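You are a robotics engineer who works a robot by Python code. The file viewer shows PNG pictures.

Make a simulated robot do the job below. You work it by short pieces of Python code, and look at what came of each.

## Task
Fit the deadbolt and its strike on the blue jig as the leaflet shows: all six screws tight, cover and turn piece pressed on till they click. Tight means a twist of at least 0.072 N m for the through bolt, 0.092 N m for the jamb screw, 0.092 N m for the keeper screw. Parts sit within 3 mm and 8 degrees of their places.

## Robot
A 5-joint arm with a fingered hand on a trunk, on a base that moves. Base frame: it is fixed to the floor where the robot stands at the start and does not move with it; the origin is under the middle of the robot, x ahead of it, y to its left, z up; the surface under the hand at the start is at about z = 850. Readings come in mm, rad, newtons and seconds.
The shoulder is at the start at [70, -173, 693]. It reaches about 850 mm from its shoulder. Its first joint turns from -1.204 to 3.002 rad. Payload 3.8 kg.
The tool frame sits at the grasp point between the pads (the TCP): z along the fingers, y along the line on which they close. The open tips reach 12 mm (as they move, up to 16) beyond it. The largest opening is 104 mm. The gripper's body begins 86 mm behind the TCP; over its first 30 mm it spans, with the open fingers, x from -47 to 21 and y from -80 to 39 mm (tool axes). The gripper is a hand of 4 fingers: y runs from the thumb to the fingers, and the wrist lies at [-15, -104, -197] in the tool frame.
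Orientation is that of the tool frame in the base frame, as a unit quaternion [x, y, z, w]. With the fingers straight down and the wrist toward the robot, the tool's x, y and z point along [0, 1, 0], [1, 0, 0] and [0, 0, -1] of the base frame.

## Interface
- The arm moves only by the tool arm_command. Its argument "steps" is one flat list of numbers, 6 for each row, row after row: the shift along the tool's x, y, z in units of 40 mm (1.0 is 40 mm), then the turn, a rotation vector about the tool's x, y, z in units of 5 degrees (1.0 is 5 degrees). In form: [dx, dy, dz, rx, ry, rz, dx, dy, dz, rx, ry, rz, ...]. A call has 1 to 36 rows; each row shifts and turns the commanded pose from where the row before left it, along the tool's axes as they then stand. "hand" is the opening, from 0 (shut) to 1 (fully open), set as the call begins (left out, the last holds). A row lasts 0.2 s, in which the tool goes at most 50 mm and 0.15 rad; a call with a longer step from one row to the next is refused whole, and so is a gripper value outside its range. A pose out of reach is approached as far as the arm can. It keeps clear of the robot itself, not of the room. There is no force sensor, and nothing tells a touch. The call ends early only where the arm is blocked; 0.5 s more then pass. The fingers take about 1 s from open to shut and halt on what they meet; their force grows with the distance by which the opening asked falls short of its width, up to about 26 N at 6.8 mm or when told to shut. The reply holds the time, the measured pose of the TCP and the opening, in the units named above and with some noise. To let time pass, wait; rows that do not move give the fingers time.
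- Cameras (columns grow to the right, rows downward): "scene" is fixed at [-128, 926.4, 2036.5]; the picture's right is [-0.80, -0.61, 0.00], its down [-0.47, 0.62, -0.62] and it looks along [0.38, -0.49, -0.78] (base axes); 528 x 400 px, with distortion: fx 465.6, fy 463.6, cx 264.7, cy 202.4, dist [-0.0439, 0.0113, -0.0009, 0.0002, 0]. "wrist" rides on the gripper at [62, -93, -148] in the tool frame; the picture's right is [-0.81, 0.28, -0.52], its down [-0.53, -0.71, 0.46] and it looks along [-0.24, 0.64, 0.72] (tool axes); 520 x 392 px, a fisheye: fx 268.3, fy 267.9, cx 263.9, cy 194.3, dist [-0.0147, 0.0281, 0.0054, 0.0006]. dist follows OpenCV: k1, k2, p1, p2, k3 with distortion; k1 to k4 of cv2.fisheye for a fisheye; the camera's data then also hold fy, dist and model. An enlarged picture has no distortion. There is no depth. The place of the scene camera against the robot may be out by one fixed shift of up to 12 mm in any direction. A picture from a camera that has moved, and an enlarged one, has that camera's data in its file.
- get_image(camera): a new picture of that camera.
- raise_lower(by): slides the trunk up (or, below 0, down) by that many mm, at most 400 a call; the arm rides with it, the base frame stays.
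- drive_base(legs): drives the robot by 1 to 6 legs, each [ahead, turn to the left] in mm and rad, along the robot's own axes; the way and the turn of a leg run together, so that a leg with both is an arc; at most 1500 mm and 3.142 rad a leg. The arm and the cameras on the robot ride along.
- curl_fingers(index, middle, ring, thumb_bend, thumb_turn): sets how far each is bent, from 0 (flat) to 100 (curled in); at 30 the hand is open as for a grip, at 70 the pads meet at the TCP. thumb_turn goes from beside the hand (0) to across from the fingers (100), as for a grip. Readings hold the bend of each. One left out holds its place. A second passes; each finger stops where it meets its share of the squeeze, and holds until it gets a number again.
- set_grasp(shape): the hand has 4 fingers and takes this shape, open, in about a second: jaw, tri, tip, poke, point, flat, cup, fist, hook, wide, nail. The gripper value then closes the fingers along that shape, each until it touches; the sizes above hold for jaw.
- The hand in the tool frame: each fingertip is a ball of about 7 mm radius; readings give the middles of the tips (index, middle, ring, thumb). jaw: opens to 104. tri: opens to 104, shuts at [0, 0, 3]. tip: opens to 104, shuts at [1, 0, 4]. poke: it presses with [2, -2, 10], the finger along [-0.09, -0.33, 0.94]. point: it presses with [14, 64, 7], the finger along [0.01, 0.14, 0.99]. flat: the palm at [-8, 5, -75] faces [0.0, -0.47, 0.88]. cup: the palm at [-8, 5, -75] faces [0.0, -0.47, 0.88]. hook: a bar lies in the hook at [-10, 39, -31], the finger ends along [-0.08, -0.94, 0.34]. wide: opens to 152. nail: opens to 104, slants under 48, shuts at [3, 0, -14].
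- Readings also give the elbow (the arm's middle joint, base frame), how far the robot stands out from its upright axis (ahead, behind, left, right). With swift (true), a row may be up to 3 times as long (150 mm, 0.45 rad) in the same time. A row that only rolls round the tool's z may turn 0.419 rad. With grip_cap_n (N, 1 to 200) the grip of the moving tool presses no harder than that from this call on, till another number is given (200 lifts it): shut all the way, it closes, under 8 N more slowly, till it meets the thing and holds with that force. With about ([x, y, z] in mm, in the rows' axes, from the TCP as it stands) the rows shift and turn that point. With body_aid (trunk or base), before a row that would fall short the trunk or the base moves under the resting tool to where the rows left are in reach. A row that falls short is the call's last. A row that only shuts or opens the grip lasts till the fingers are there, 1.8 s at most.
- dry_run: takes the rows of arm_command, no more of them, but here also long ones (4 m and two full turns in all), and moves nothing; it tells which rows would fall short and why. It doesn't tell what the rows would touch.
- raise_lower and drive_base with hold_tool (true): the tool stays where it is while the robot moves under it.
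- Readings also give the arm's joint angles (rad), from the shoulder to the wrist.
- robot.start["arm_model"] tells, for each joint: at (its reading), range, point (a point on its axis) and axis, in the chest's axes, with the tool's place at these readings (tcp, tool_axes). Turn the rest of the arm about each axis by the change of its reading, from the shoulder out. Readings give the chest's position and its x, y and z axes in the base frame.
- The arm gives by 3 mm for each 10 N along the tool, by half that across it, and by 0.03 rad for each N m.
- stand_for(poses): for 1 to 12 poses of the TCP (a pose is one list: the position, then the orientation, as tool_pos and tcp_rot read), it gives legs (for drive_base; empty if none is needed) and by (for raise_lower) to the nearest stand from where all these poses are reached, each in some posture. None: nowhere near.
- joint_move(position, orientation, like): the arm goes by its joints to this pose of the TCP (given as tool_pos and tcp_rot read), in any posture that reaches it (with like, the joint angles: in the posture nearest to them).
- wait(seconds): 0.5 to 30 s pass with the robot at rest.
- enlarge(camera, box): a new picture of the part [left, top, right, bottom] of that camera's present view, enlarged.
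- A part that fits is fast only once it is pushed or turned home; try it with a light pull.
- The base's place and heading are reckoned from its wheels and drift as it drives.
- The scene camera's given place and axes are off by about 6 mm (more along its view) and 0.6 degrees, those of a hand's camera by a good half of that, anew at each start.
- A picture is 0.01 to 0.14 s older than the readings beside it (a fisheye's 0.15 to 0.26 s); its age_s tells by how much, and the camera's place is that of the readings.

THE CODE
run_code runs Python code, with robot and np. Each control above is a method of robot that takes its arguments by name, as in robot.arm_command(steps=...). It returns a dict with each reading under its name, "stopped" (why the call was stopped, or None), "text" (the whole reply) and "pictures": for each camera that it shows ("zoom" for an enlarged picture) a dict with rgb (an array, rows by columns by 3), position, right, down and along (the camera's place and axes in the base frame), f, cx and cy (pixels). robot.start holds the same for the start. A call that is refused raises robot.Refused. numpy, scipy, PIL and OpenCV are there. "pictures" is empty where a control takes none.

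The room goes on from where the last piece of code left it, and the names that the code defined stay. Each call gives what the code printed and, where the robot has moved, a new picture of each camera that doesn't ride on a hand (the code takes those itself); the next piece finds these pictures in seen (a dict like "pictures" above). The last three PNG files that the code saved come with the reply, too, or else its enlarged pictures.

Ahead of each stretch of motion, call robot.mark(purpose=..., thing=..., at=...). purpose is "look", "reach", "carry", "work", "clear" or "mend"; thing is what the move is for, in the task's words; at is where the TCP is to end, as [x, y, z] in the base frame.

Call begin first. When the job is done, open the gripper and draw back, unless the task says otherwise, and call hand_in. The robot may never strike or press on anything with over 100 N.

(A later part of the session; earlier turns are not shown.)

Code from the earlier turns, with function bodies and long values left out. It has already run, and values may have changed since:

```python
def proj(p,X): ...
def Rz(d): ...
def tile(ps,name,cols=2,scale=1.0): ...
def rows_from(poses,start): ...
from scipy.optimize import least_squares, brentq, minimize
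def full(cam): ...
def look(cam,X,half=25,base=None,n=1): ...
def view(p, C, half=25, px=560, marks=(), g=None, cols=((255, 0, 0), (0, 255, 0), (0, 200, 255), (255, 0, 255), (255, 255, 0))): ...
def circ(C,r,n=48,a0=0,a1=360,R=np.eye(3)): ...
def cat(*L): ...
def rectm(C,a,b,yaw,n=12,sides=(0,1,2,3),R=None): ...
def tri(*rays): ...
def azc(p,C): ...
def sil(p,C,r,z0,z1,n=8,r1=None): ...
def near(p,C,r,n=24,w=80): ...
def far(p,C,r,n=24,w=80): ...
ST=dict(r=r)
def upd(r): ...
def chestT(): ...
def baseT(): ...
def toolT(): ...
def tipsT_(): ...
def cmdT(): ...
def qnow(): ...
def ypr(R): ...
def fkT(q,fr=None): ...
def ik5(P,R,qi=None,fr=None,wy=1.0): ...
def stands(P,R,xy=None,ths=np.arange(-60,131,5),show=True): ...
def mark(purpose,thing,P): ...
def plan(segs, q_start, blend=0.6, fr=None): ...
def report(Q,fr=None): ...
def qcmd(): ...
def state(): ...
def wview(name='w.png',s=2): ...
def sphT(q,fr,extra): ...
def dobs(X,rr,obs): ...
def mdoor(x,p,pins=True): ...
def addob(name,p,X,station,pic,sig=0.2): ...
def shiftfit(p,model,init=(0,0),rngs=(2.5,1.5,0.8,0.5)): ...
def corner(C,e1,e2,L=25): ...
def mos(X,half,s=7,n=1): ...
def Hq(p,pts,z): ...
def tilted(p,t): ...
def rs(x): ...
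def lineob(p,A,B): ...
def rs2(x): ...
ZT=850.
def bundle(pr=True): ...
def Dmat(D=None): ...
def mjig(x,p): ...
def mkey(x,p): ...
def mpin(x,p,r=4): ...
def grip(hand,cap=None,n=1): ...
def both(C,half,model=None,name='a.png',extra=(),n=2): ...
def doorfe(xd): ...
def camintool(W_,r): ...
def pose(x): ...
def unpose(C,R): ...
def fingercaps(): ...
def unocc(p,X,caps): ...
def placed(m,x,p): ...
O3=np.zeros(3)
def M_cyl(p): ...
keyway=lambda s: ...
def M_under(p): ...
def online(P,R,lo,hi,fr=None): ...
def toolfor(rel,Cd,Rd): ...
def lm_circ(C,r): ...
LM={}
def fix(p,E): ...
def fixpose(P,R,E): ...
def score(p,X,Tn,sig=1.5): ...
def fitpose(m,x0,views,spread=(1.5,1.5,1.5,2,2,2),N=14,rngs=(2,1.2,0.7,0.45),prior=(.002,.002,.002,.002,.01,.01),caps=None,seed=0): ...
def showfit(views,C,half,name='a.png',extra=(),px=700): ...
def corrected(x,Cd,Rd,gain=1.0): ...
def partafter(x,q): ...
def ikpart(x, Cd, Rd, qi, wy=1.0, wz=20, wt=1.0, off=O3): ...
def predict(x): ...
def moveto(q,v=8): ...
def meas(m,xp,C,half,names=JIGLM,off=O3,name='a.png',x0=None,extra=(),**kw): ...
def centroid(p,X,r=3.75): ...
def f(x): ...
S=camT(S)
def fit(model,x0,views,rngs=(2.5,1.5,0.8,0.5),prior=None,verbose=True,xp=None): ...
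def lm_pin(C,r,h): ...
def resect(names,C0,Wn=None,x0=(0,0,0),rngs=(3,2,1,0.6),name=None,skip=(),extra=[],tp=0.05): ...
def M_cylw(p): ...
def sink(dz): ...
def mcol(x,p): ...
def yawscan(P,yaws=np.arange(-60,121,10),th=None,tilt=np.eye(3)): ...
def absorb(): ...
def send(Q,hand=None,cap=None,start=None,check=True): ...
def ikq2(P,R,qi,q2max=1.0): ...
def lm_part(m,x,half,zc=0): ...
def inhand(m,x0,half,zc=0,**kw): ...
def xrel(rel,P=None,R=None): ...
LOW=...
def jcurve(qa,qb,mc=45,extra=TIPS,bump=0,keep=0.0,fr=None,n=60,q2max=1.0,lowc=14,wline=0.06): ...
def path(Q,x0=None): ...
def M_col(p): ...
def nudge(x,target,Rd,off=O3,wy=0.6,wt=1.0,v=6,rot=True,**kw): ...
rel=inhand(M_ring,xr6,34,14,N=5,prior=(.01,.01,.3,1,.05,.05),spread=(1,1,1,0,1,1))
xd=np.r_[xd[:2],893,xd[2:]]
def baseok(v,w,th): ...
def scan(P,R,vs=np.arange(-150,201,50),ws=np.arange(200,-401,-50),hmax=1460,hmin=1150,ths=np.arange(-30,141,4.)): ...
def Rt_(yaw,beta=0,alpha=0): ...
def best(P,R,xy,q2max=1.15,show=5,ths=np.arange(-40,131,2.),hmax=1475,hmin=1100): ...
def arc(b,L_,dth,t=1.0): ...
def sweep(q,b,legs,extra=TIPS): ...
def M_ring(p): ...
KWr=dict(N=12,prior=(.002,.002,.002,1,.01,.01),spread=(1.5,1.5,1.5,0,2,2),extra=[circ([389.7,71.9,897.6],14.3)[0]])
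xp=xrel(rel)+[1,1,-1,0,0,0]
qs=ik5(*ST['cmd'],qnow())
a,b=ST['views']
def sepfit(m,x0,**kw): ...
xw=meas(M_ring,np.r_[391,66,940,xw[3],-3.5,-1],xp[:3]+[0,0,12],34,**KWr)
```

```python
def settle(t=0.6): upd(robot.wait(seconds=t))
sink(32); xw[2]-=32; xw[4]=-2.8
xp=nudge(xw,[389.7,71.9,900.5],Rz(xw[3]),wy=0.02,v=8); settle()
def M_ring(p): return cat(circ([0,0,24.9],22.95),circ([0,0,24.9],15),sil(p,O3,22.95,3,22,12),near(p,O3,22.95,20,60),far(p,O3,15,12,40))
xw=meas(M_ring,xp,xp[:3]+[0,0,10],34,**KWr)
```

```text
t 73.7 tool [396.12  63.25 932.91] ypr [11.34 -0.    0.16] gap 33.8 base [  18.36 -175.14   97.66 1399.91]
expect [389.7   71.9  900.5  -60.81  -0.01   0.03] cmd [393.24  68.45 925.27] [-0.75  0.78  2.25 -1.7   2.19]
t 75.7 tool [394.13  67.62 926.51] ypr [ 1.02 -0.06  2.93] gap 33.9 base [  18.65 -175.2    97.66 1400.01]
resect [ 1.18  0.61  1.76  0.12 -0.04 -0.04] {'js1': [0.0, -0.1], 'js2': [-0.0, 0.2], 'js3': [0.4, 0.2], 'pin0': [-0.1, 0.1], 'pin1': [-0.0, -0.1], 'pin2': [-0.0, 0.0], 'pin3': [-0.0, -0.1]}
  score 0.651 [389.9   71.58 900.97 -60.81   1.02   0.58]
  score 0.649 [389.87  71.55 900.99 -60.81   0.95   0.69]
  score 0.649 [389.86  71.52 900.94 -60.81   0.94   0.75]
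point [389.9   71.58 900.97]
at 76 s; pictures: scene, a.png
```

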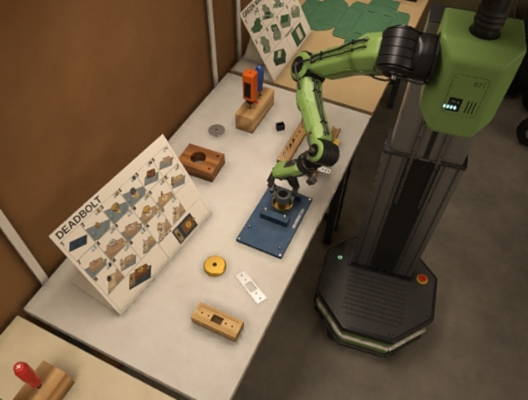

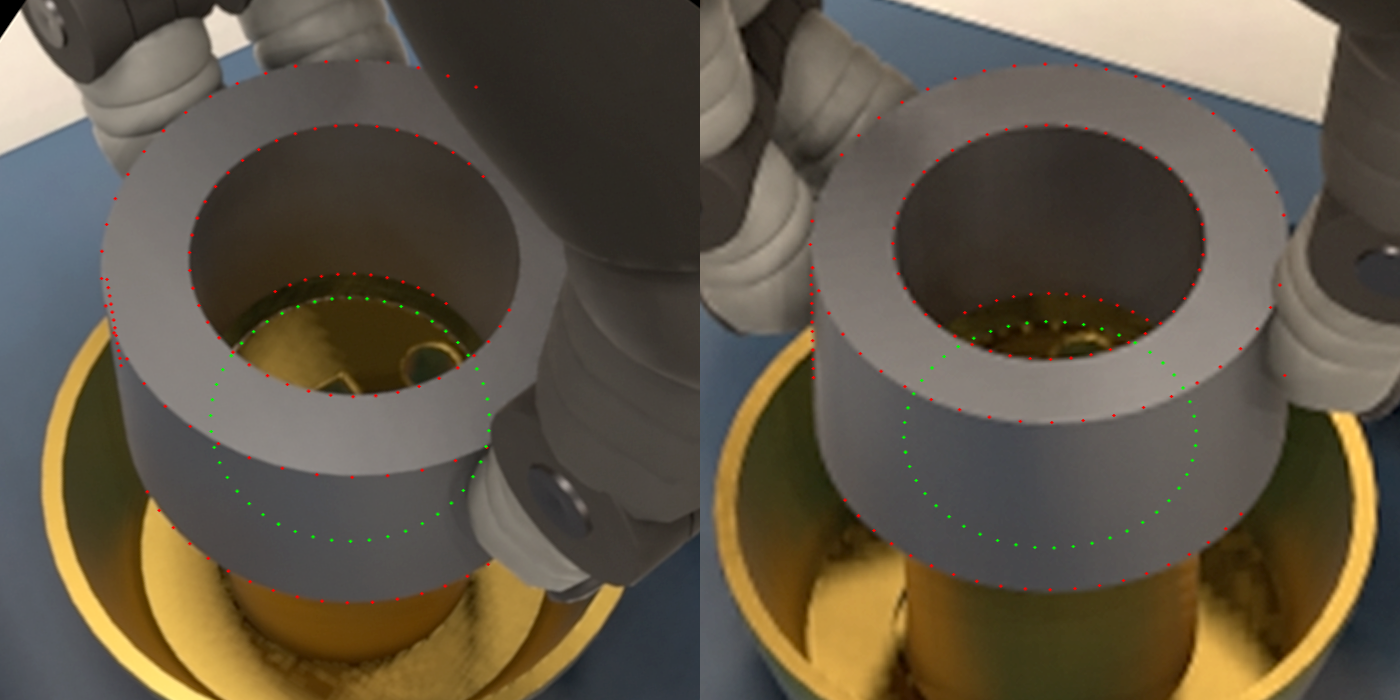

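```python
sink(10); KWr['N']=4
xp=xw-[0,0,10,0,0,0]; xw=meas(M_ring,xp,xp[:3]+[0,0,10],34,**KWr)
if abs(xw[2]-xp[2])<1.8 and max(abs(xw[4:]))<4:
    sink(15); xp=xw-[0,0,15,0,0,0]; both(xp[:3]+[0,0,15],45,name='b.png')
```

```text
t 77.1 tool [392.44  69.39 915.61] ypr [ 1.02 -0.47  2.89] gap 33.9 base [  18.96 -175.16   97.66 1390.11]
resect [ 0.92  0.47  1.34  0.08 -0.04  0.01] {'js1': [-0.0, -0.1], 'js3': [0.4, 0.2], 'pin0': [-0.1, 0.0], 'pin1': [0.0, -0.0], 'pin2': [-0.1, -0.0], 'pin3': [0.0, -0.1]}
  score 0.666 [389.73  71.85 890.2  -60.81   0.91   0.76]
  score 0.665 [389.75  71.88 890.18 -60.81   1.05   0.8 ]
  score 0.663 [389.69  71.87 890.18 -60.81   1.08   0.96]
point [389.73  71.85 890.2 ]
t 78.0 tool [392.11  67.72 901.31] ypr [ 1.18 -0.39  2.96] gap 34.6 base [  18.91 -175.96   97.65 1374.71]
at 78 s; pictures: scene, a.png, b.png
```

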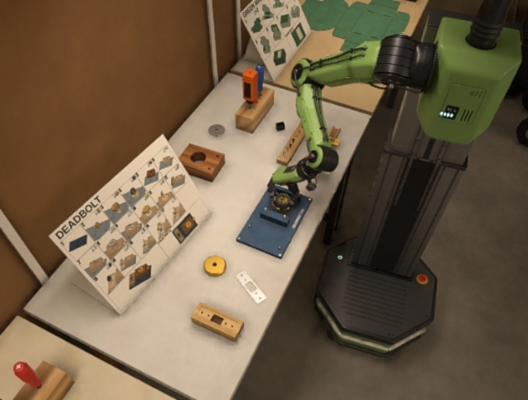

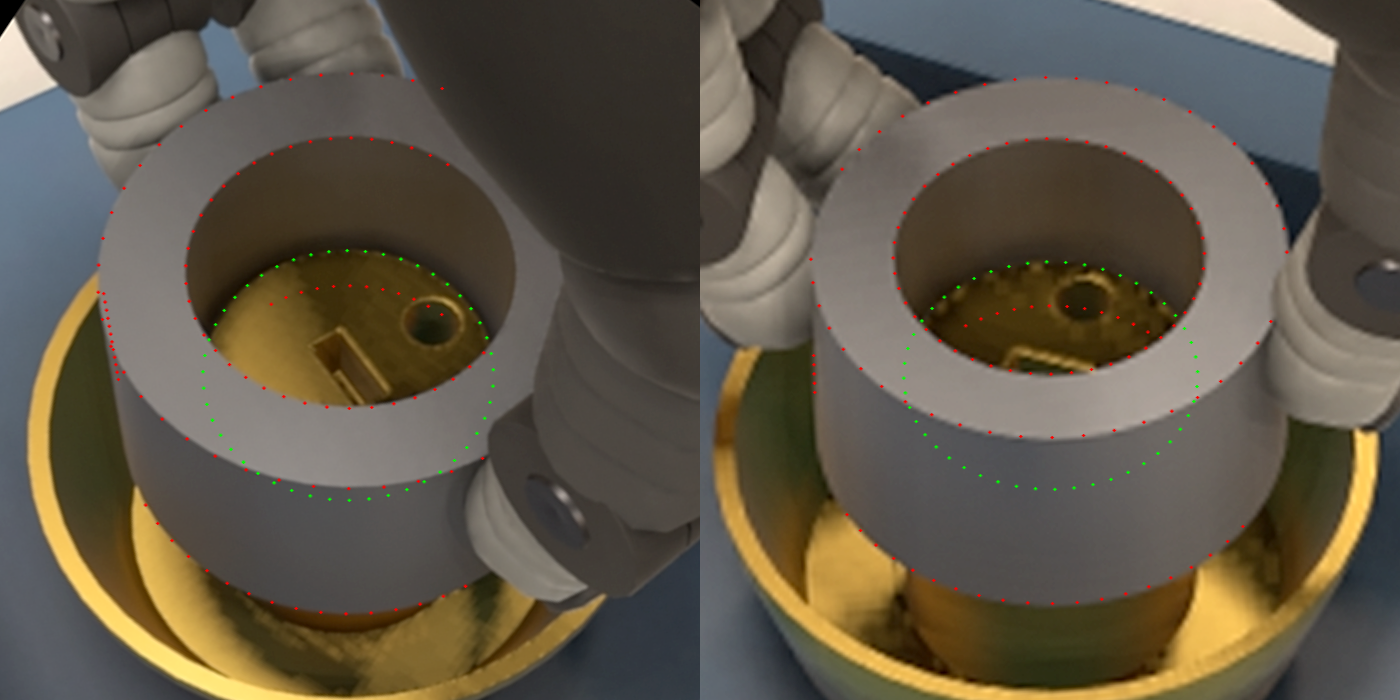

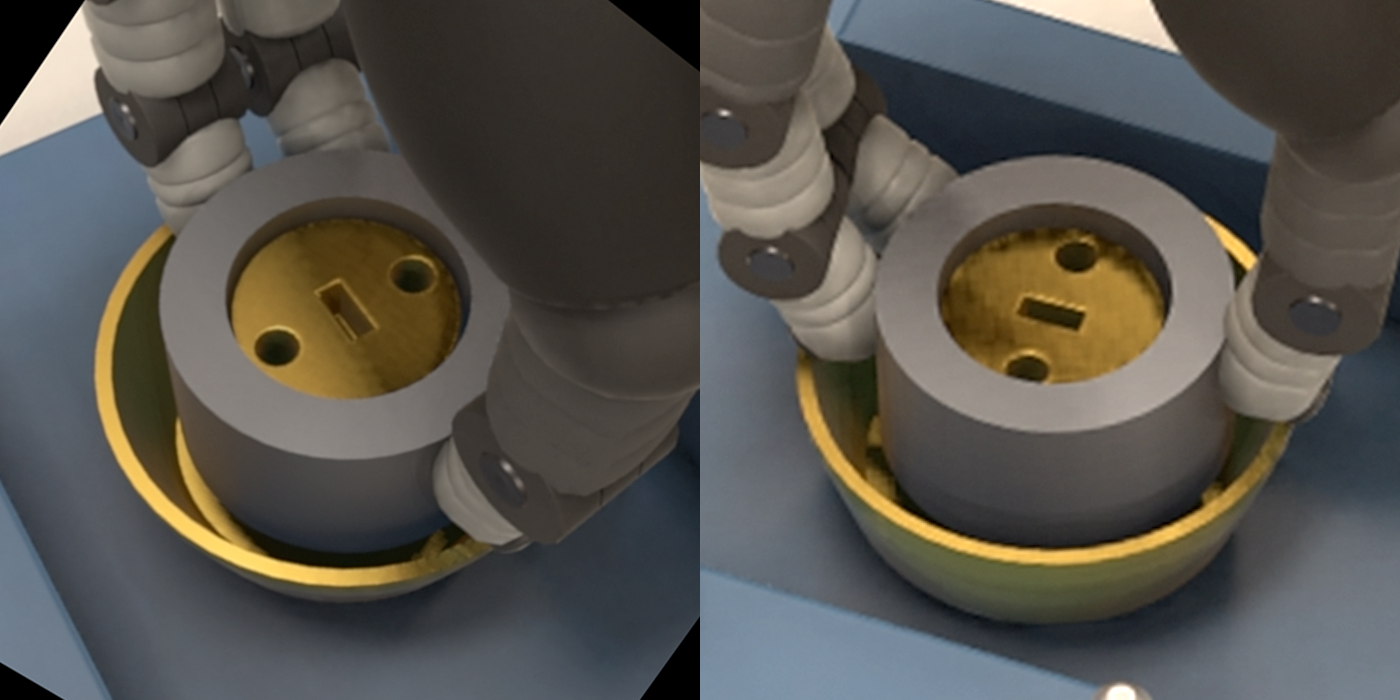

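```python
absorb(); mark('clear','ring',ST['cmd'][0]+[0,0,80]); grip(0.64)
LOW['jigtop']=([352,45,ZT],[428,135,903])
Rd=Rz(xd[3]); Pg=xd[:3]*[1,1,0]+Rd@[-6,0,0]+[0,0,876]; Rg=Rt_(90+xd[3],12); Pg=Pg+Rg[:,1]*2
(bb,qg),=stands(Pg,Rg,ths=[baseT()[2]]); H_door=bb[3]
sink(-(H_door+52-baseT()[3]))
pr2=look('scene',[390,72,890],45,S,4); x=fitpose(lambda p:cat(circ([0,0,24.9],22.95),near(p,[0,0,24.9],15,20,70)),[389.7,71.9,867,0,0,0],[pr2],prior=(.5,.5,.002,1,1,1),spread=(.3,.3,1,0,0,0),N=4,caps=[]); showfit([pr2],[390,72,885],42,px=560)
r=upd(robot.set_grasp(shape='wide')); print(r['fingertips'],r['finger_gap'])
qs=qcmd(); TW=[(0,80,-10,16),(-25,80,-10,16),(0,-80,-10,14),(0,0,-20,10)]
c=jcurve(qs,qg,40,extra=TW,bump=15,q2max=1.08); Q=plan([(c,44)],qs); report(Q); path(Q)
print(robot.dry_run(steps=rows_from([fkT(q) for q in Q],ST['cmd']))['text'])
```

```text
t 79.6 tool [393.08  68.51 898.97] ypr [ 1.02 -0.22  2.95] gap 66.4 base [  18.34 -176.19   97.66 1373.37]
[[7.5, 40.6, 3.3], [-9.3, 40.9, 3.8], [-25.2, -7.2, -55.7], [0.0, -41.2, 1.9]] [44.0, 44.0, 95.0, 44.0, 99.0]
th  97.7 h  1396 q [-0.81  1.08  0.7   0.62  1.01] sens [ 0.42  0.13 -0.37] (75, 'table') los 17
t 81.0 tool [392.41  69.25 973.37] ypr [ 1.02 -0.22  2.95] gap 66.1 base [  17.03 -176.14   97.66 1447.57]
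  score 0.967 [390.32  72.53 867.52  -0.    -0.26  -0.03]
  score 0.966 [390.39  72.38 867.21  -0.    -0.13  -0.  ]
  score 0.965 [390.4   72.18 866.96  -0.    -0.13   0.06]
[[6.1, 82.0, -14.3], [-11.4, 81.9, -12.2], [-27.5, 75.9, -12.1], [-1.7, -83.4, -14.0]] 148.7
rows 19 clear (41, 'leaflet') end [708.7  24.3 927.2] [92.55 11.88  0.54] [-0.81  1.08  0.7   0.62  1.01]
[[395.8  68.4 974.1   2.4   0.3   2.3   0.8]
 [405.8  68.8 974.5   5.8   1.7   0.3   0.8]
 [421.2  68.5 974.7  10.5   4.1  -2.8   0.9]
 [441.2  67.  974.4  15.7   7.3  -6.6   0.9]
 [463.8  64.5 973.2  20.8  10.9 -10.5   1. ]
 [489.2  61.4 970.8  25.7  14.5 -14.4   1. ]
 [518.   58.  966.8  30.7  18.2 -17.9   1. ]
 [551.1  54.8 960.1  36.1  21.5 -20.9   1.1]
 [589.1  51.9 949.8  42.3  24.3 -22.9   1.1]
 [628.3  49.6 936.8  49.4  26.3 -23.2   1.1]
 [661.5  47.7 924.4  56.3  27.  -22.    1.1]
 [685.9  46.  914.6  62.7  26.8 -19.7   1.1]
 [703.   44.1 908.1  68.6  25.7 -16.8   1.1]
 [713.7  41.6 905.2  74.2  23.9 -13.4   1.1]
 [718.6  38.4 906.1  79.6  21.4  -9.7   1.1]
 [718.5  34.2 910.8  84.6  18.3  -5.9   1.1]
 [714.9  29.7 917.8  88.7  15.2  -2.6   1.1]
 [710.7  25.9 924.3  91.5  12.9  -0.3   1.1]
 [708.7  24.3 927.2  92.6  11.9   0.5   1.1]]
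every row is in reach
fingertips at the last pose, as now bent (base frame): [[673.0, 237.0, 938.0], [690.0, 241.0, 939.0], [707.0, 238.0, 943.0], [719.0, 78.0, 939.0]]
at 82 s; pictures: scene, a.png
```

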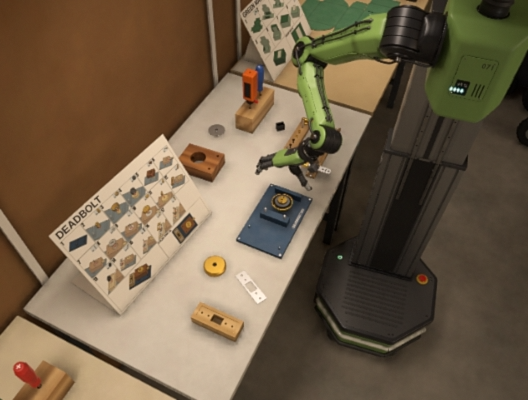

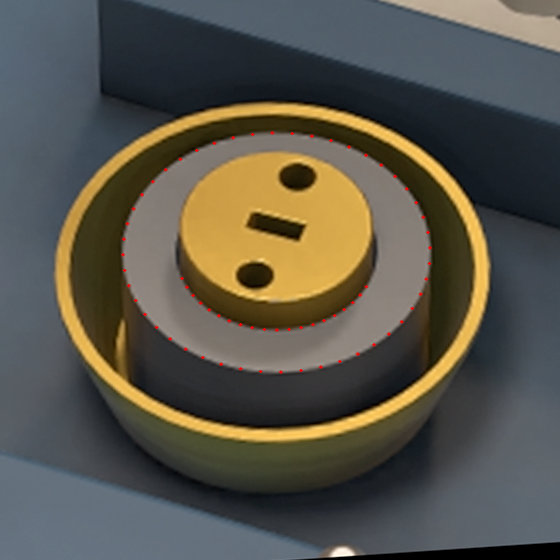

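```python
def lowclear(Q,extra): 
    return min(round(float(dobs(*[a[-len(extra):] for a in sphT(q,chestT(),extra)],LOW).min()),1) for q in Q)
c=jcurve(qs,qg,40,extra=TW,bump=10,q2max=1.16,wline=0.12,lowc=22); Q=plan([(c,44)],qs); report(Q); path(Q); print(lowclear(Q,TW))
if lowclear(Q,TW)>12:
    mark('reach','door block',Pg); send(Q,hand=0.85); settle(); print(ST['r']['fingertips'])
    def M_door(p): return cat(rectm([0,0,42.8],135.1,100,0,20),circ([7.6,0,42.8],26.9),circ([-50.45,32,42.8],4.3,20),circ([-50.45,-32,42.8],4.3,20))
    xd6=np.r_[xd[:2],ZT,xd[3],0,0]; LM['door']=lm_part(M_door,xd6,80,42)
    Wn=wview(); pa,pb_=both(xd6[:3]+[0,0,35],95,lambda p:placed(M_door,xd6,p),extra=[tipsT_()])
```

```text
rows 20 clear (44, 'leaflet') end [708.7  24.3 927.2] [92.55 11.88  0.54] [-0.81  1.08  0.7   0.62  1.01]
[[396.4  70.  972.8   2.5   0.2   2.4   0.8]
 [407.6  72.3 971.    6.1   1.6   0.4   0.8]
 [423.9  72.2 969.4  10.9   3.8  -2.7   0.9]
 [443.4  68.9 968.6  16.2   6.9  -6.5   0.9]
 [463.6  63.5 968.2  21.6  10.3 -10.4   0.9]
 [484.1  57.2 968.   26.8  13.7 -14.1   1. ]
 [505.5  51.1 967.4  32.3  17.2 -17.4   1. ]
 [528.1  45.6 965.7  38.   20.5 -20.2   1.1]
 [552.5  41.3 962.2  44.2  23.7 -22.3   1.1]
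 [579.7  38.8 956.2  51.   26.5 -23.6   1.1]
 [610.1  38.4 947.   58.4  28.6 -23.7   1.2]
 [641.4  39.7 936.   65.9  29.6 -22.5   1.2]
 [668.   41.3 926.3  72.2  29.3 -20.4   1.2]
 [688.3  42.2 919.4  77.3  27.9 -17.6   1.2]
 [702.8  41.6 915.5  81.5  25.6 -14.4   1.2]
 [711.7  39.3 914.8  85.1  22.6 -10.7   1.1]
 [714.9  35.2 917.1  88.1  19.   -6.8   1.1]
 [713.6  30.3 921.3  90.5  15.5  -3.1   1.1]
 [710.4  26.1 925.4  92.   12.9  -0.5   1.1]
 [708.7  24.3 927.2  92.6  11.9   0.5   1.1]]
29.3
t 86.5 tool [708.71  23.77 927.17] ypr [92.61 11.71  0.6 ] gap 129.9 base [  17.03 -176.14   97.66 1447.57]
[[5.2, 70.3, -5.2], [-10.8, 71.2, -4.5], [-27.3, 71.6, -7.4], [-0.5, -72.1, -6.1]]
at 87 s; pictures: scene, w.png, a.png
```

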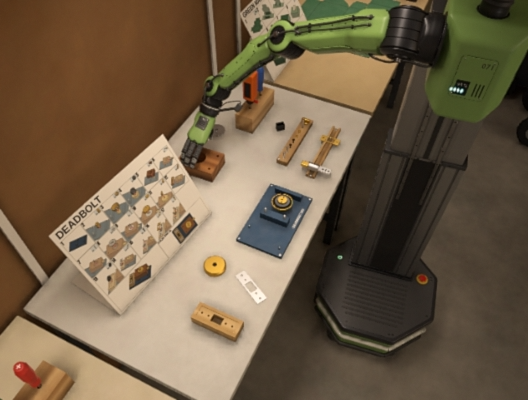

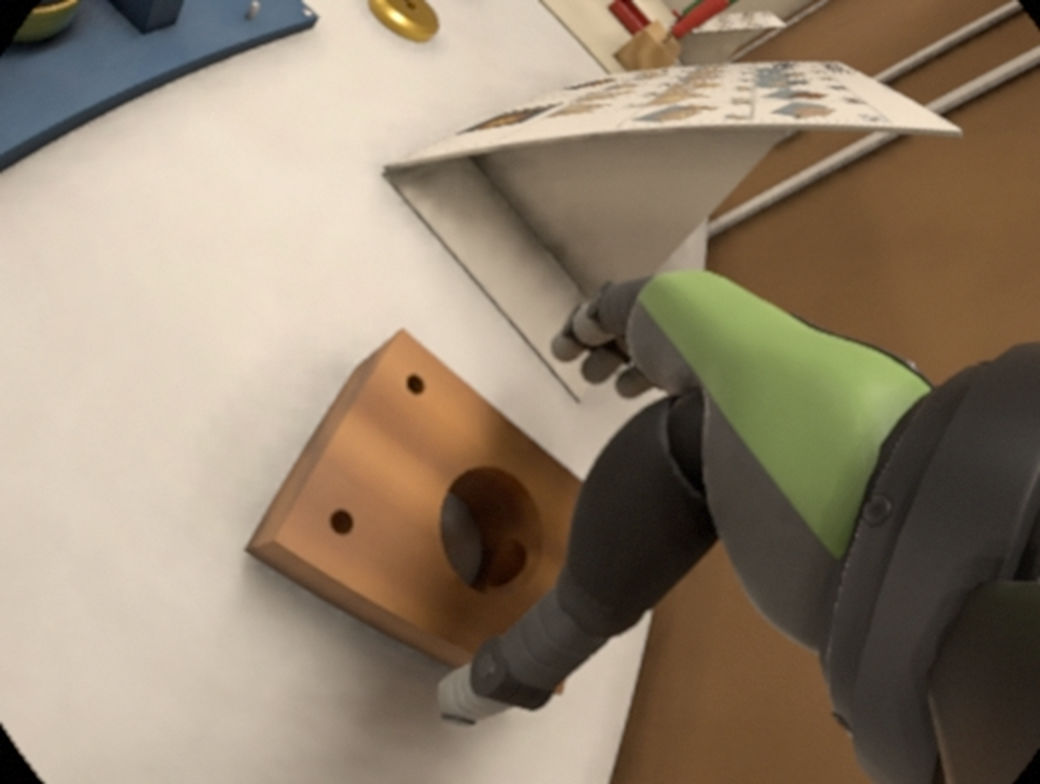

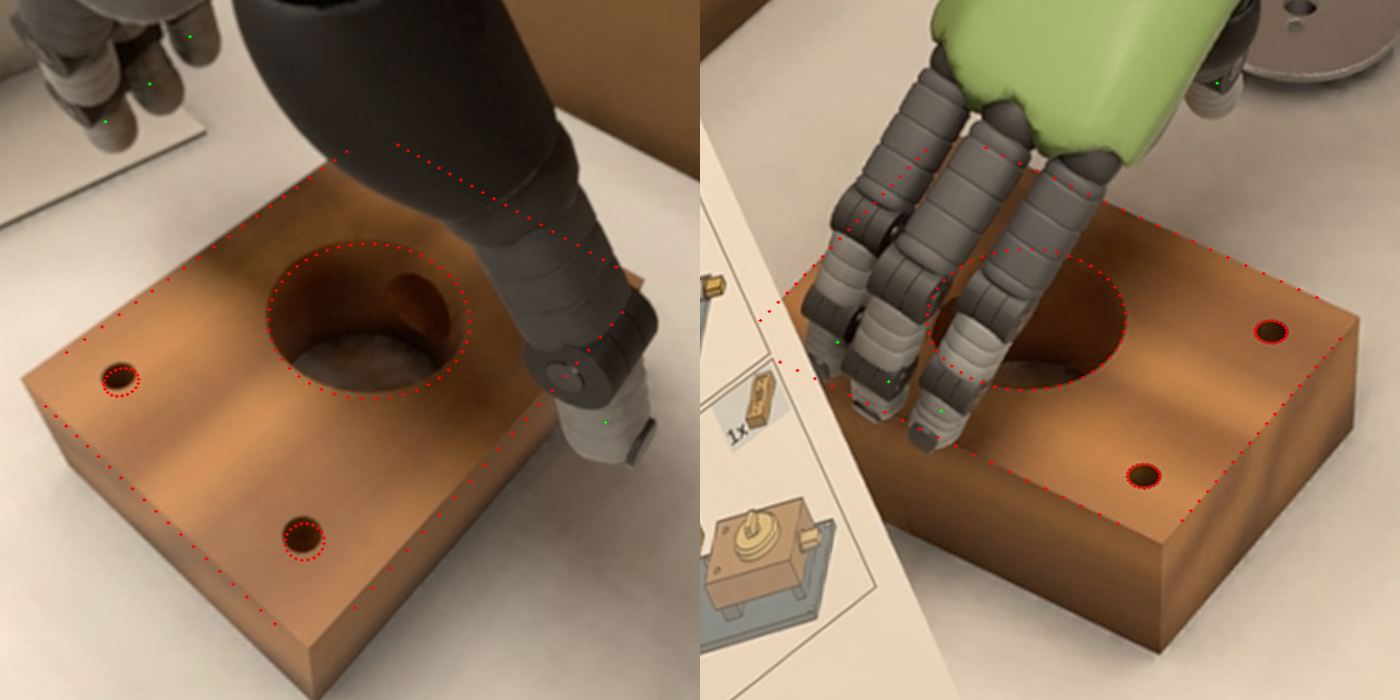

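```python
def M_door(p): return cat(rectm([0,0,42.8],135.1,100,0,20),circ([7.6,0,42.8],26.9),circ([-50.45,32,42.8],4.3,20),circ([-50.45,-32,42.8],4.3,20))
ST['E']=resect(['door'],xd6[:3]+[0,0,40],x0=(0,1,1)); absorb(); state()
sink(toolT()[0][2]-875.5); grip(0.0,cap=200)
mark('carry','door block',[390,80,912]); sink(-62); settle(); print(ST['r']['fingertips'])
rel=inhand(M_door,xd6+[0,0,62,0,0,0],80,42,N=8,prior=(.01,.01,.05,.01,.01,.01),spread=(1.5,1.5,1.5,1,1.5,1.5))
```

```text
resect [ 0.65  1.36  0.53 -0.02 -0.    0.07] {'door': [-0.0, -0.0]}
t 87.0 tool [708.36  22.36 926.44] ypr [92.5  11.82  0.58] gap 129.9 base [  16.46 -177.61   97.66 1447.04]
t 88.3 tool [708.18  24.02 874.54] ypr [92.5  11.81  0.47] gap 129.9 base [  16.72 -177.87   97.66 1396.64]
t 89.8 tool [707.69  25.14 875.54] ypr [92.49 11.7   0.59] gap 105.3 base [  16.48 -177.51   97.66 1396.54]
[[6.3, 61.3, 2.1], [-10.3, 50.9, 3.4], [-28.2, 49.6, -0.6], [0.6, -68.3, -2.5]] [28.0, 36.0, 37.0, 11.0, 97.0]
t 91.1 tool [709.2   23.01 935.64] ypr [92.6  11.47  0.5 ] gap 92.0 base [  17.64 -176.82   97.65 1456.34]
[[6.1, 53.8, 4.6], [-9.4, 52.2, 3.1], [-27.9, 46.2, -0.7], [-0.2, -56.2, 2.1]]
  score 0.291 [706.83  17.92 912.03   0.35  -1.69   3.12]
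  score 0.271 [708.06  20.62 910.23   1.71  -1.04   3.1 ]
  score 0.260 [707.11  18.46 911.61   1.42  -2.36   4.57]
rel [ 7.46 -5.04 22.88] [-92.34  14.75   1.53]
at 92 s; pictures: scene, b.png
```

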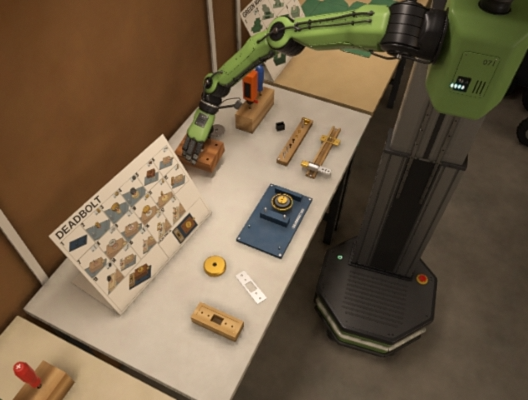

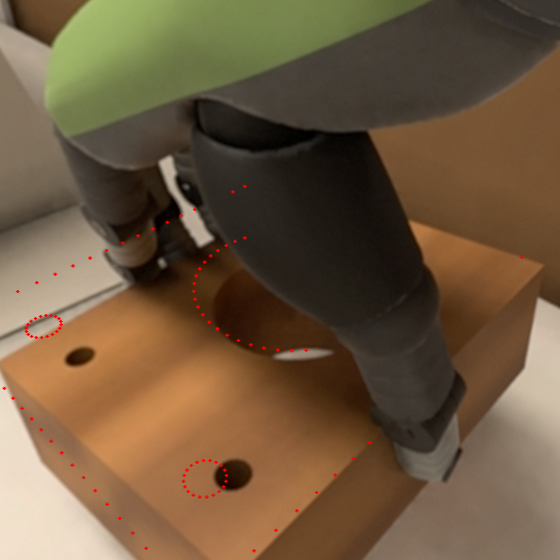

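```python
C=np.array([712,20,925.]); pa,pb_=both(C,100,n=3,extra=[tipsT_()]); VA,VB=view(pa,C,100,700),view(pb_,C,100,700); Wn=wview()
```

```text
at 92 s; pictures: a.png, w.png
```

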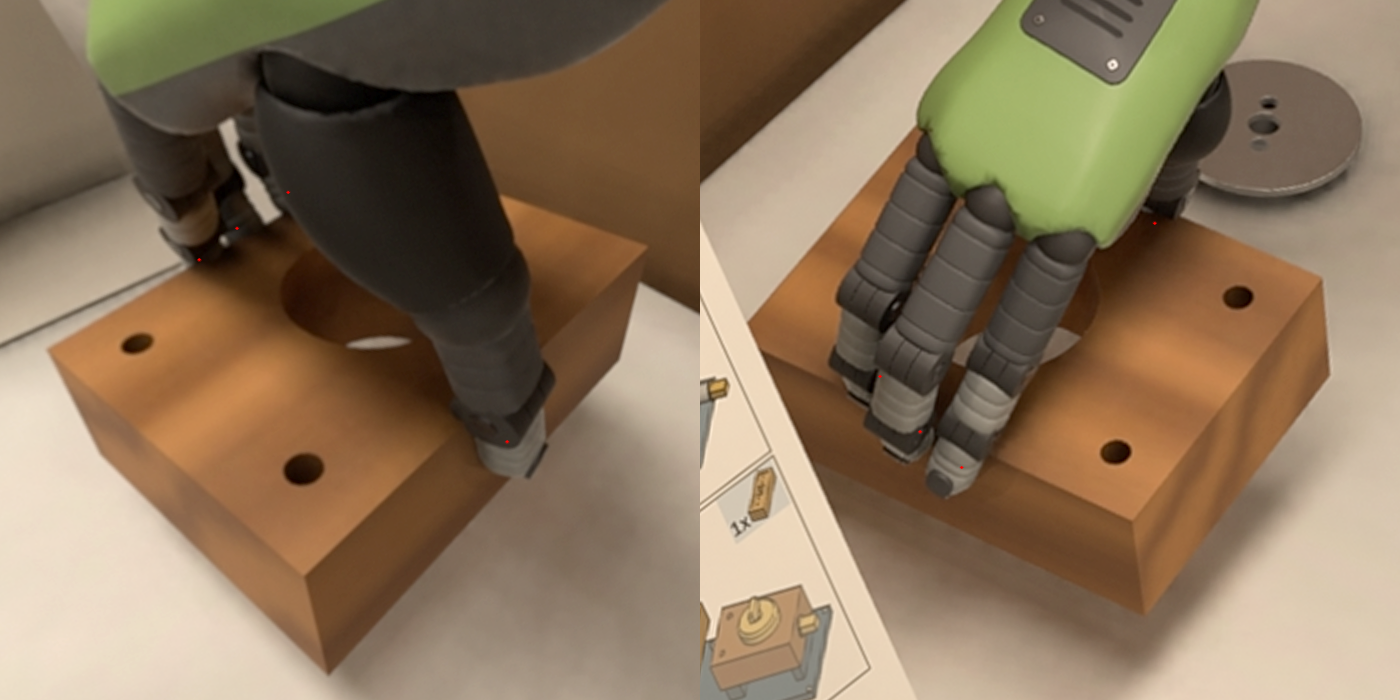

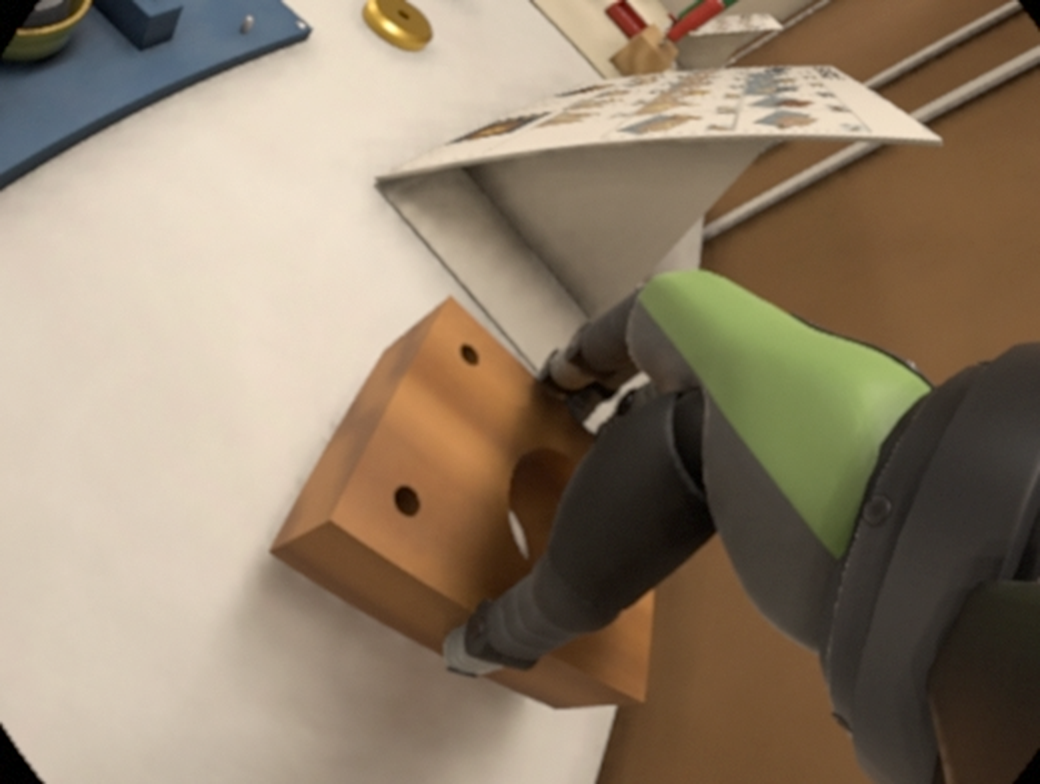

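```python
def pnp(x0,obs,prior=0.001):
    def f(x):
        C,R=pose(x); return np.concatenate([(proj(V,C+np.array(X)@R.T)-np.array(uv)).ravel() for V,X,uv in obs]+[(x-x0)*prior])
    s=least_squares(f,np.array(x0,float),loss='soft_l1'); print('pnp',s.x.round(2),np.abs(s.fun).max().round(1)); return s.x
A_,B_,Ab,Bb,C_,Cb_,h1,h2=[-67.5,50,42.8],[-67.5,-50,42.8],[-67.5,50,0],[-67.5,-50,0],[67.5,-50,42.8],[67.5,-50,0],[-50.45,32,42.8],[-50.45,-32,42.8]
x=pnp(xd6+[0,0,55,0,0,0],[(VA,[A_,B_,Bb,Ab,C_,Cb_,h1,h2],[(48,349),(305,574),(330,675),(100,459),(648,247),(620,358),(137,343),(304,469)]),(VB,[A_,B_,Ab,Bb,h1,h2],[(433,521),(622,278),(444,615),(630,374),(416,452),(538,297)])])
C,R=pose(x); print((tipsT_()-C)@R)
```

```text
pnp [716.81  16.83 897.86   1.97  -7.86   1.23] 6.3
[[-13.942  55.295  39.876]
 [  0.84   53.246  44.602]
 [ 18.089  46.477  51.629]
 [ -6.81  -54.126  28.823]]
at 92 s; pictures: none, as the robot has not moved
```

```python
mark('mend','door block',[709,23,873]); sink(48.5); grip(0.76); sink(14)
print(ST['r']['fingertips'])
C=np.array([716,20,885.]); pa,pb_=both(C,100,n=3,extra=[tipsT_(),placed(M_door,xd6,S)[0]])
```

```text
t 92.9 tool [708.93  24.18 892.44] ypr [92.73 12.11  1.61] gap 90.9 base [  15.38 -178.42   97.64 1410.44]
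t 94.7 tool [707.52  22.73 888.94] ypr [92.49 11.69  0.48] gap 115.0 base [  16.72 -177.87   97.66 1409.14]
[[6.4, 65.5, -0.2], [-11.1, 65.3, 1.4], [-27.5, 65.1, -3.2], [0.1, -64.6, -2.2]] [27.0, 27.0, 26.0, 15.0, 97.0]
t 95.7 tool [708.56  22.32 874.34] ypr [92.37 11.81  0.45] gap 115.1 base [  16.64 -177.24   97.65 1394.44]
[[6.4, 65.5, -0.2], [-11.1, 65.3, 1.4], [-27.5, 65.1, -3.2], [-0.3, -65.5, -2.7]]
at 96 s; pictures: scene, a.png
```

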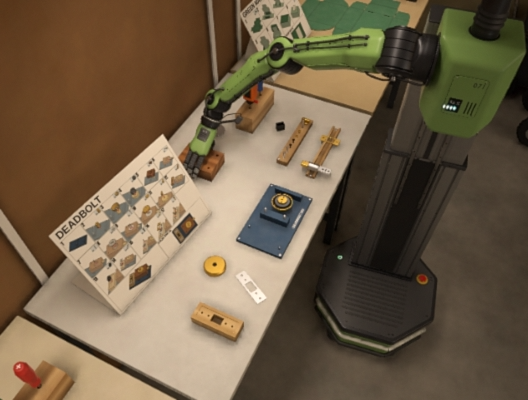

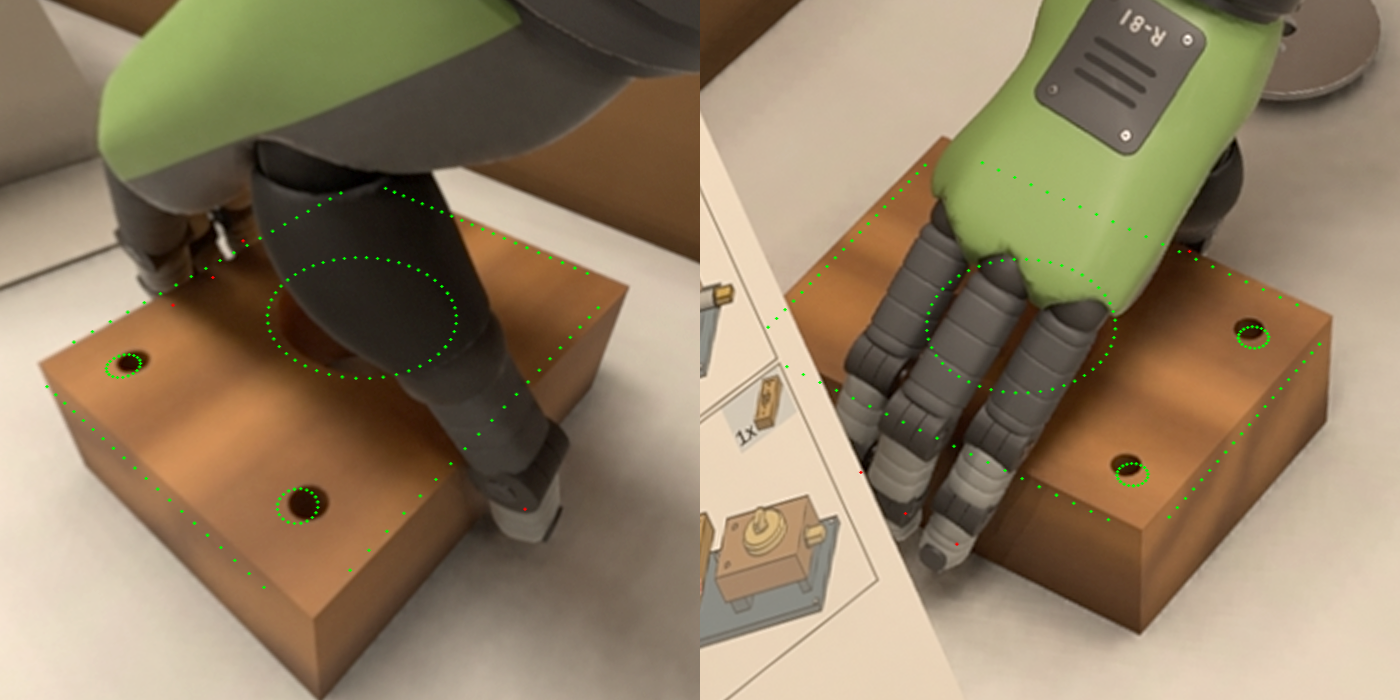

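```python
grip(0.0,n=8); settle(0.8); print(ST['r']['fingertips'],ST['r']['finger_gap'],ST['r']['bend'])
pa,pb_=both(C,100,n=3,extra=[tipsT_(),placed(M_door,xd6,S)[0]])
```

```text
t 97.6 tool [708.81  21.04 876.94] ypr [92.49 11.68  0.36] gap 102.9 base [  15.01 -178.75   97.63 1395.44]
[[6.5, 62.6, 0.7], [-10.7, 51.5, 4.2], [-26.7, 52.1, -0.2], [-0.1, -61.3, 0.6]] [26.0, 36.0, 36.0, 36.0, 97.0]
[[6.5, 62.6, 0.7], [-10.7, 51.5, 4.2], [-26.7, 52.1, -0.2], [1.4, -58.8, 1.0]] 103.8 [27.0, 36.0, 36.0, 38.0, 97.0]
at 98 s; pictures: scene, a.png
```

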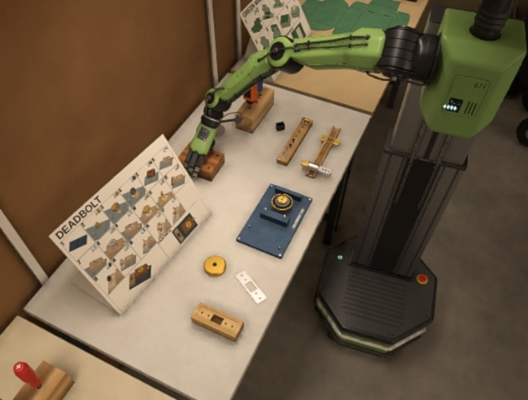

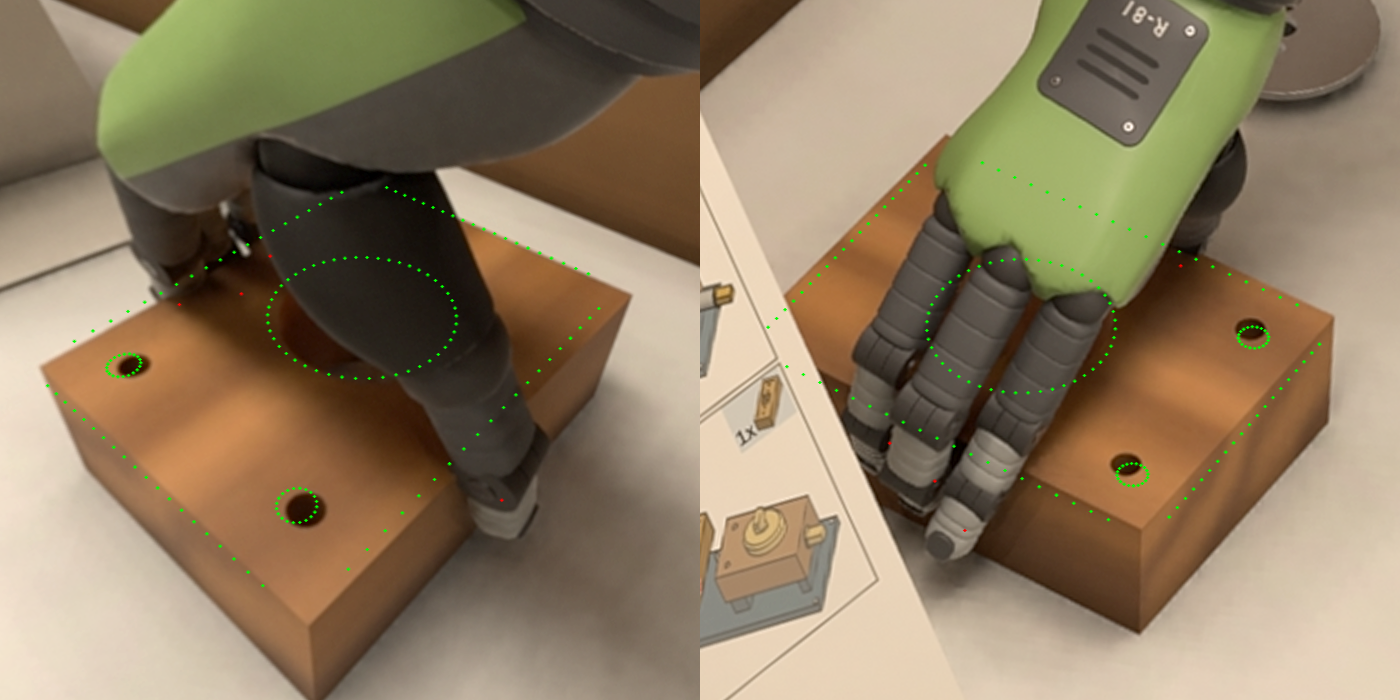

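```python
for i in range(3):
    settle(1.0); print(ST['r']['fingertips'],ST['r']['finger_gap'],ST['r']['bend'])
pa,pb_=both(C,100,n=3,extra=[tipsT_(),placed(M_door,xd6,S)[0]])
```

```text
[[4.8, 61.8, 1.1], [-10.7, 51.5, 4.2], [-26.7, 52.1, -0.2], [-0.2, -61.9, 0.2]] 94.4 [27.0, 35.0, 36.0, 35.0, 97.0]
[[5.5, 61.2, 3.0], [-11.0, 54.7, 4.0], [-26.8, 53.7, 0.1], [-0.1, -59.6, 1.2]] 95.6 [29.0, 34.0, 35.0, 36.0, 97.0]
[[5.5, 61.2, 3.0], [-11.0, 54.7, 4.0], [-26.8, 53.7, 0.1], [-0.1, -59.6, 1.2]] 95.6 [29.0, 34.0, 35.0, 35.0, 97.0]
at 101 s; pictures: scene, a.png
```

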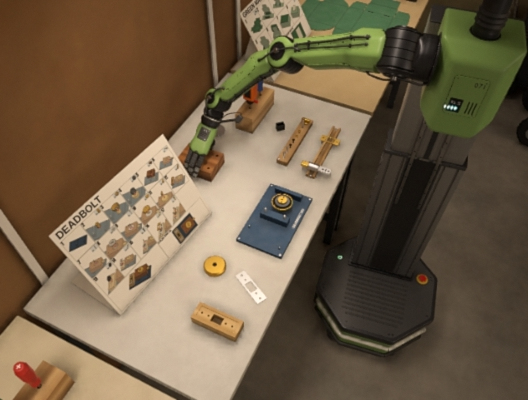

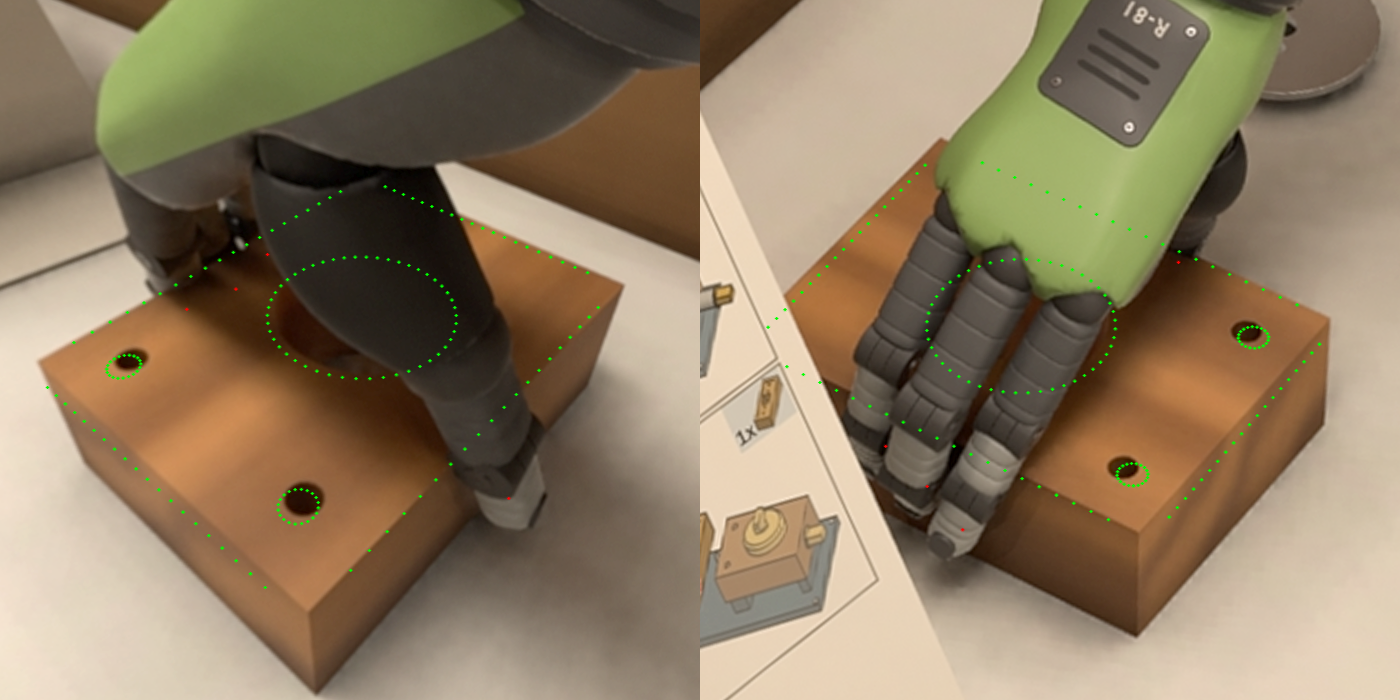

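```python
tp=tipsT_(); Wn=full('wrist')
tile([view(look('wrist',tp[0]+[0,0,15],45,Wn,3),tp[0]+[0,0,15],35,560,g=2.2),view(look('wrist',tp[3]+[0,0,10],40,Wn,3),tp[3]+[0,0,10],32,560,g=2.2),view(look('scene',tp[1]+[0,0,15],55,S,4),tp[1]+[0,0,15],45,560,g=2.2)],'a.png',3); print(ST['r']['text'])
```

```text
time_s: 101.4
tool_pos: [702.5, 157.9, 875.4]
tcp_rot: [-0.118, 0.988, 0.012, 0.102]
finger_gap: 95.6
shape: wide
bend: [29.0, 34.0, 35.0, 35.0, 97.0]
fingertips: [[5.5, 61.2, 3.0], [-11.0, 54.7, 4.0], [-26.8, 53.7, 0.1], [-0.1, -59.6, 1.2]]
joint angles: [-0.813, 1.084, 0.0, 0.698, 0.0, 0.623, 1.019]
elbow: [513.7, -44.7, 1266.0]
trunk travel left (down, up): [-846.0, 94.0]
robot x, y, heading: [59.2, -176.2, 1.905]
stands out: [272.0, 272.0, 309.0, 752.0]
chest position: [61.9, -173.0, 1392.7]
chest axes: [[-0.3239, 0.9461, 0.0007], [-0.9461, -0.3239, -0.0012], [-0.0009, -0.001, 1.0]]
at 101 s; pictures: a.png
```

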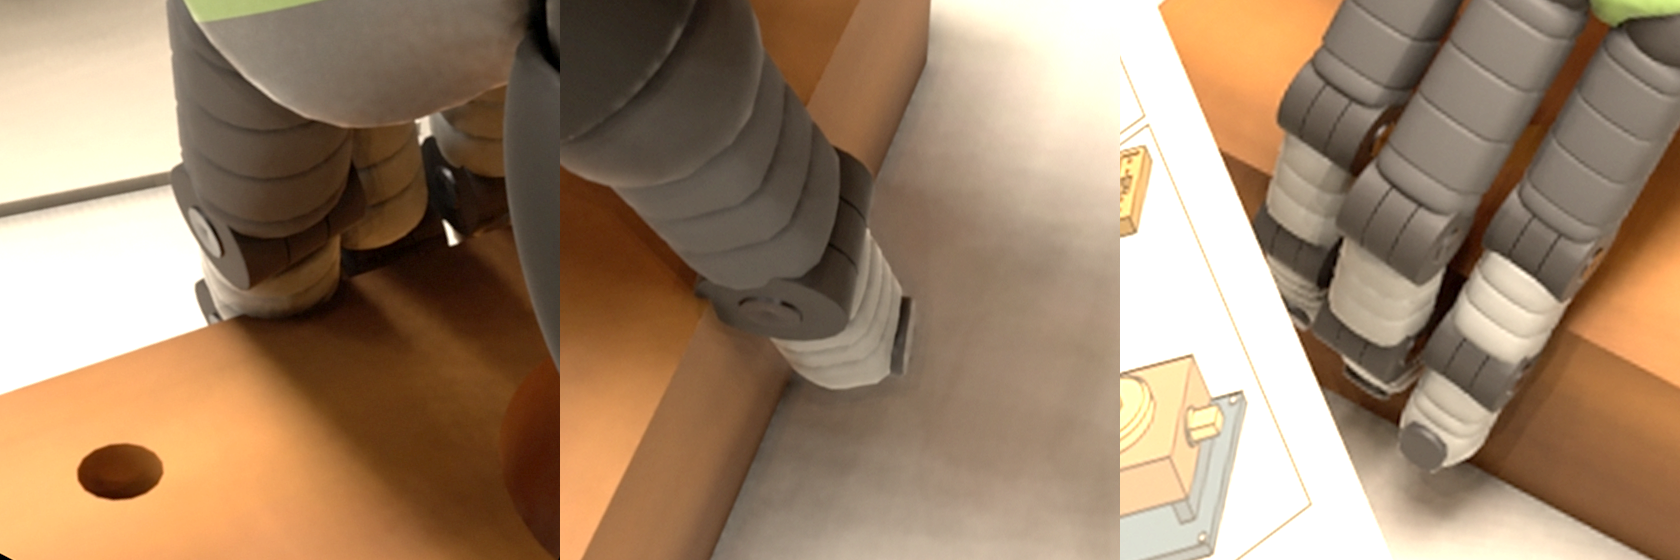

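```python
grip(0.76); sink(-10)
r=upd(robot.curl_fingers(index=58,middle=58,ring=24,thumb_bend=58)); print(r['fingertips'],r['bend'],r['finger_gap'])
for i in range(2): settle(0.7); print(ST['r']['fingertips'],ST['r']['finger_gap'],ST['r']['bend'])
state()
tp=tipsT_(); Wn=full('wrist')
tile([view(look('wrist',tp[0]+[0,0,15],45,Wn,3),tp[0]+[0,0,15],35,560,g=2.2),view(look('wrist',tp[3]+[0,0,10],40,Wn,3),tp[3]+[0,0,10],32,560,g=2.2),view(look('scene',tp[1]+[0,0,15],55,S,4),tp[1]+[0,0,15],45,560,g=2.2)],'a.png',3)
```

```text
t 102.7 tool [707.66  22.91 874.24] ypr [92.37 11.69  0.46] gap 115.8 base [  17.17 -178.67   97.67 1395.34]
[[4.9, 65.2, -0.6], [-11.1, 64.7, 0.7], [-27.4, 65.0, -1.6], [-0.8, -66.2, -1.9]] [27.0, 27.0, 27.0, 10.0, 98.0]
t 103.6 tool [708.48  24.48 883.74] ypr [92.49 11.58  0.48] gap 116.0 base [  16.34 -177.69   97.65 1404.44]
[[5.9, 53.6, 3.6], [-11.5, 52.0, 4.1], [-28.4, 67.7, -2.0], [1.9, -60.8, 0.7]] [35.0, 36.0, 24.0, 28.0, 96.0] 98.7
[[5.9, 53.6, 3.6], [-11.5, 52.0, 4.1], [-28.4, 67.7, -2.0], [1.9, -60.8, 0.7]] 98.7 [35.0, 36.0, 24.0, 28.0, 96.0]
[[5.9, 53.6, 3.6], [-11.5, 52.0, 4.1], [-28.4, 67.7, -2.0], [1.9, -60.8, 0.7]] 98.7 [35.0, 36.0, 24.0, 28.0, 96.0]
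t 106.1 tool [707.64  22.81 885.74] ypr [92.61 11.66 -0.08] gap 98.7 base [  15.81 -177.79   97.66 1404.34]
at 106 s; pictures: scene, a.png
```

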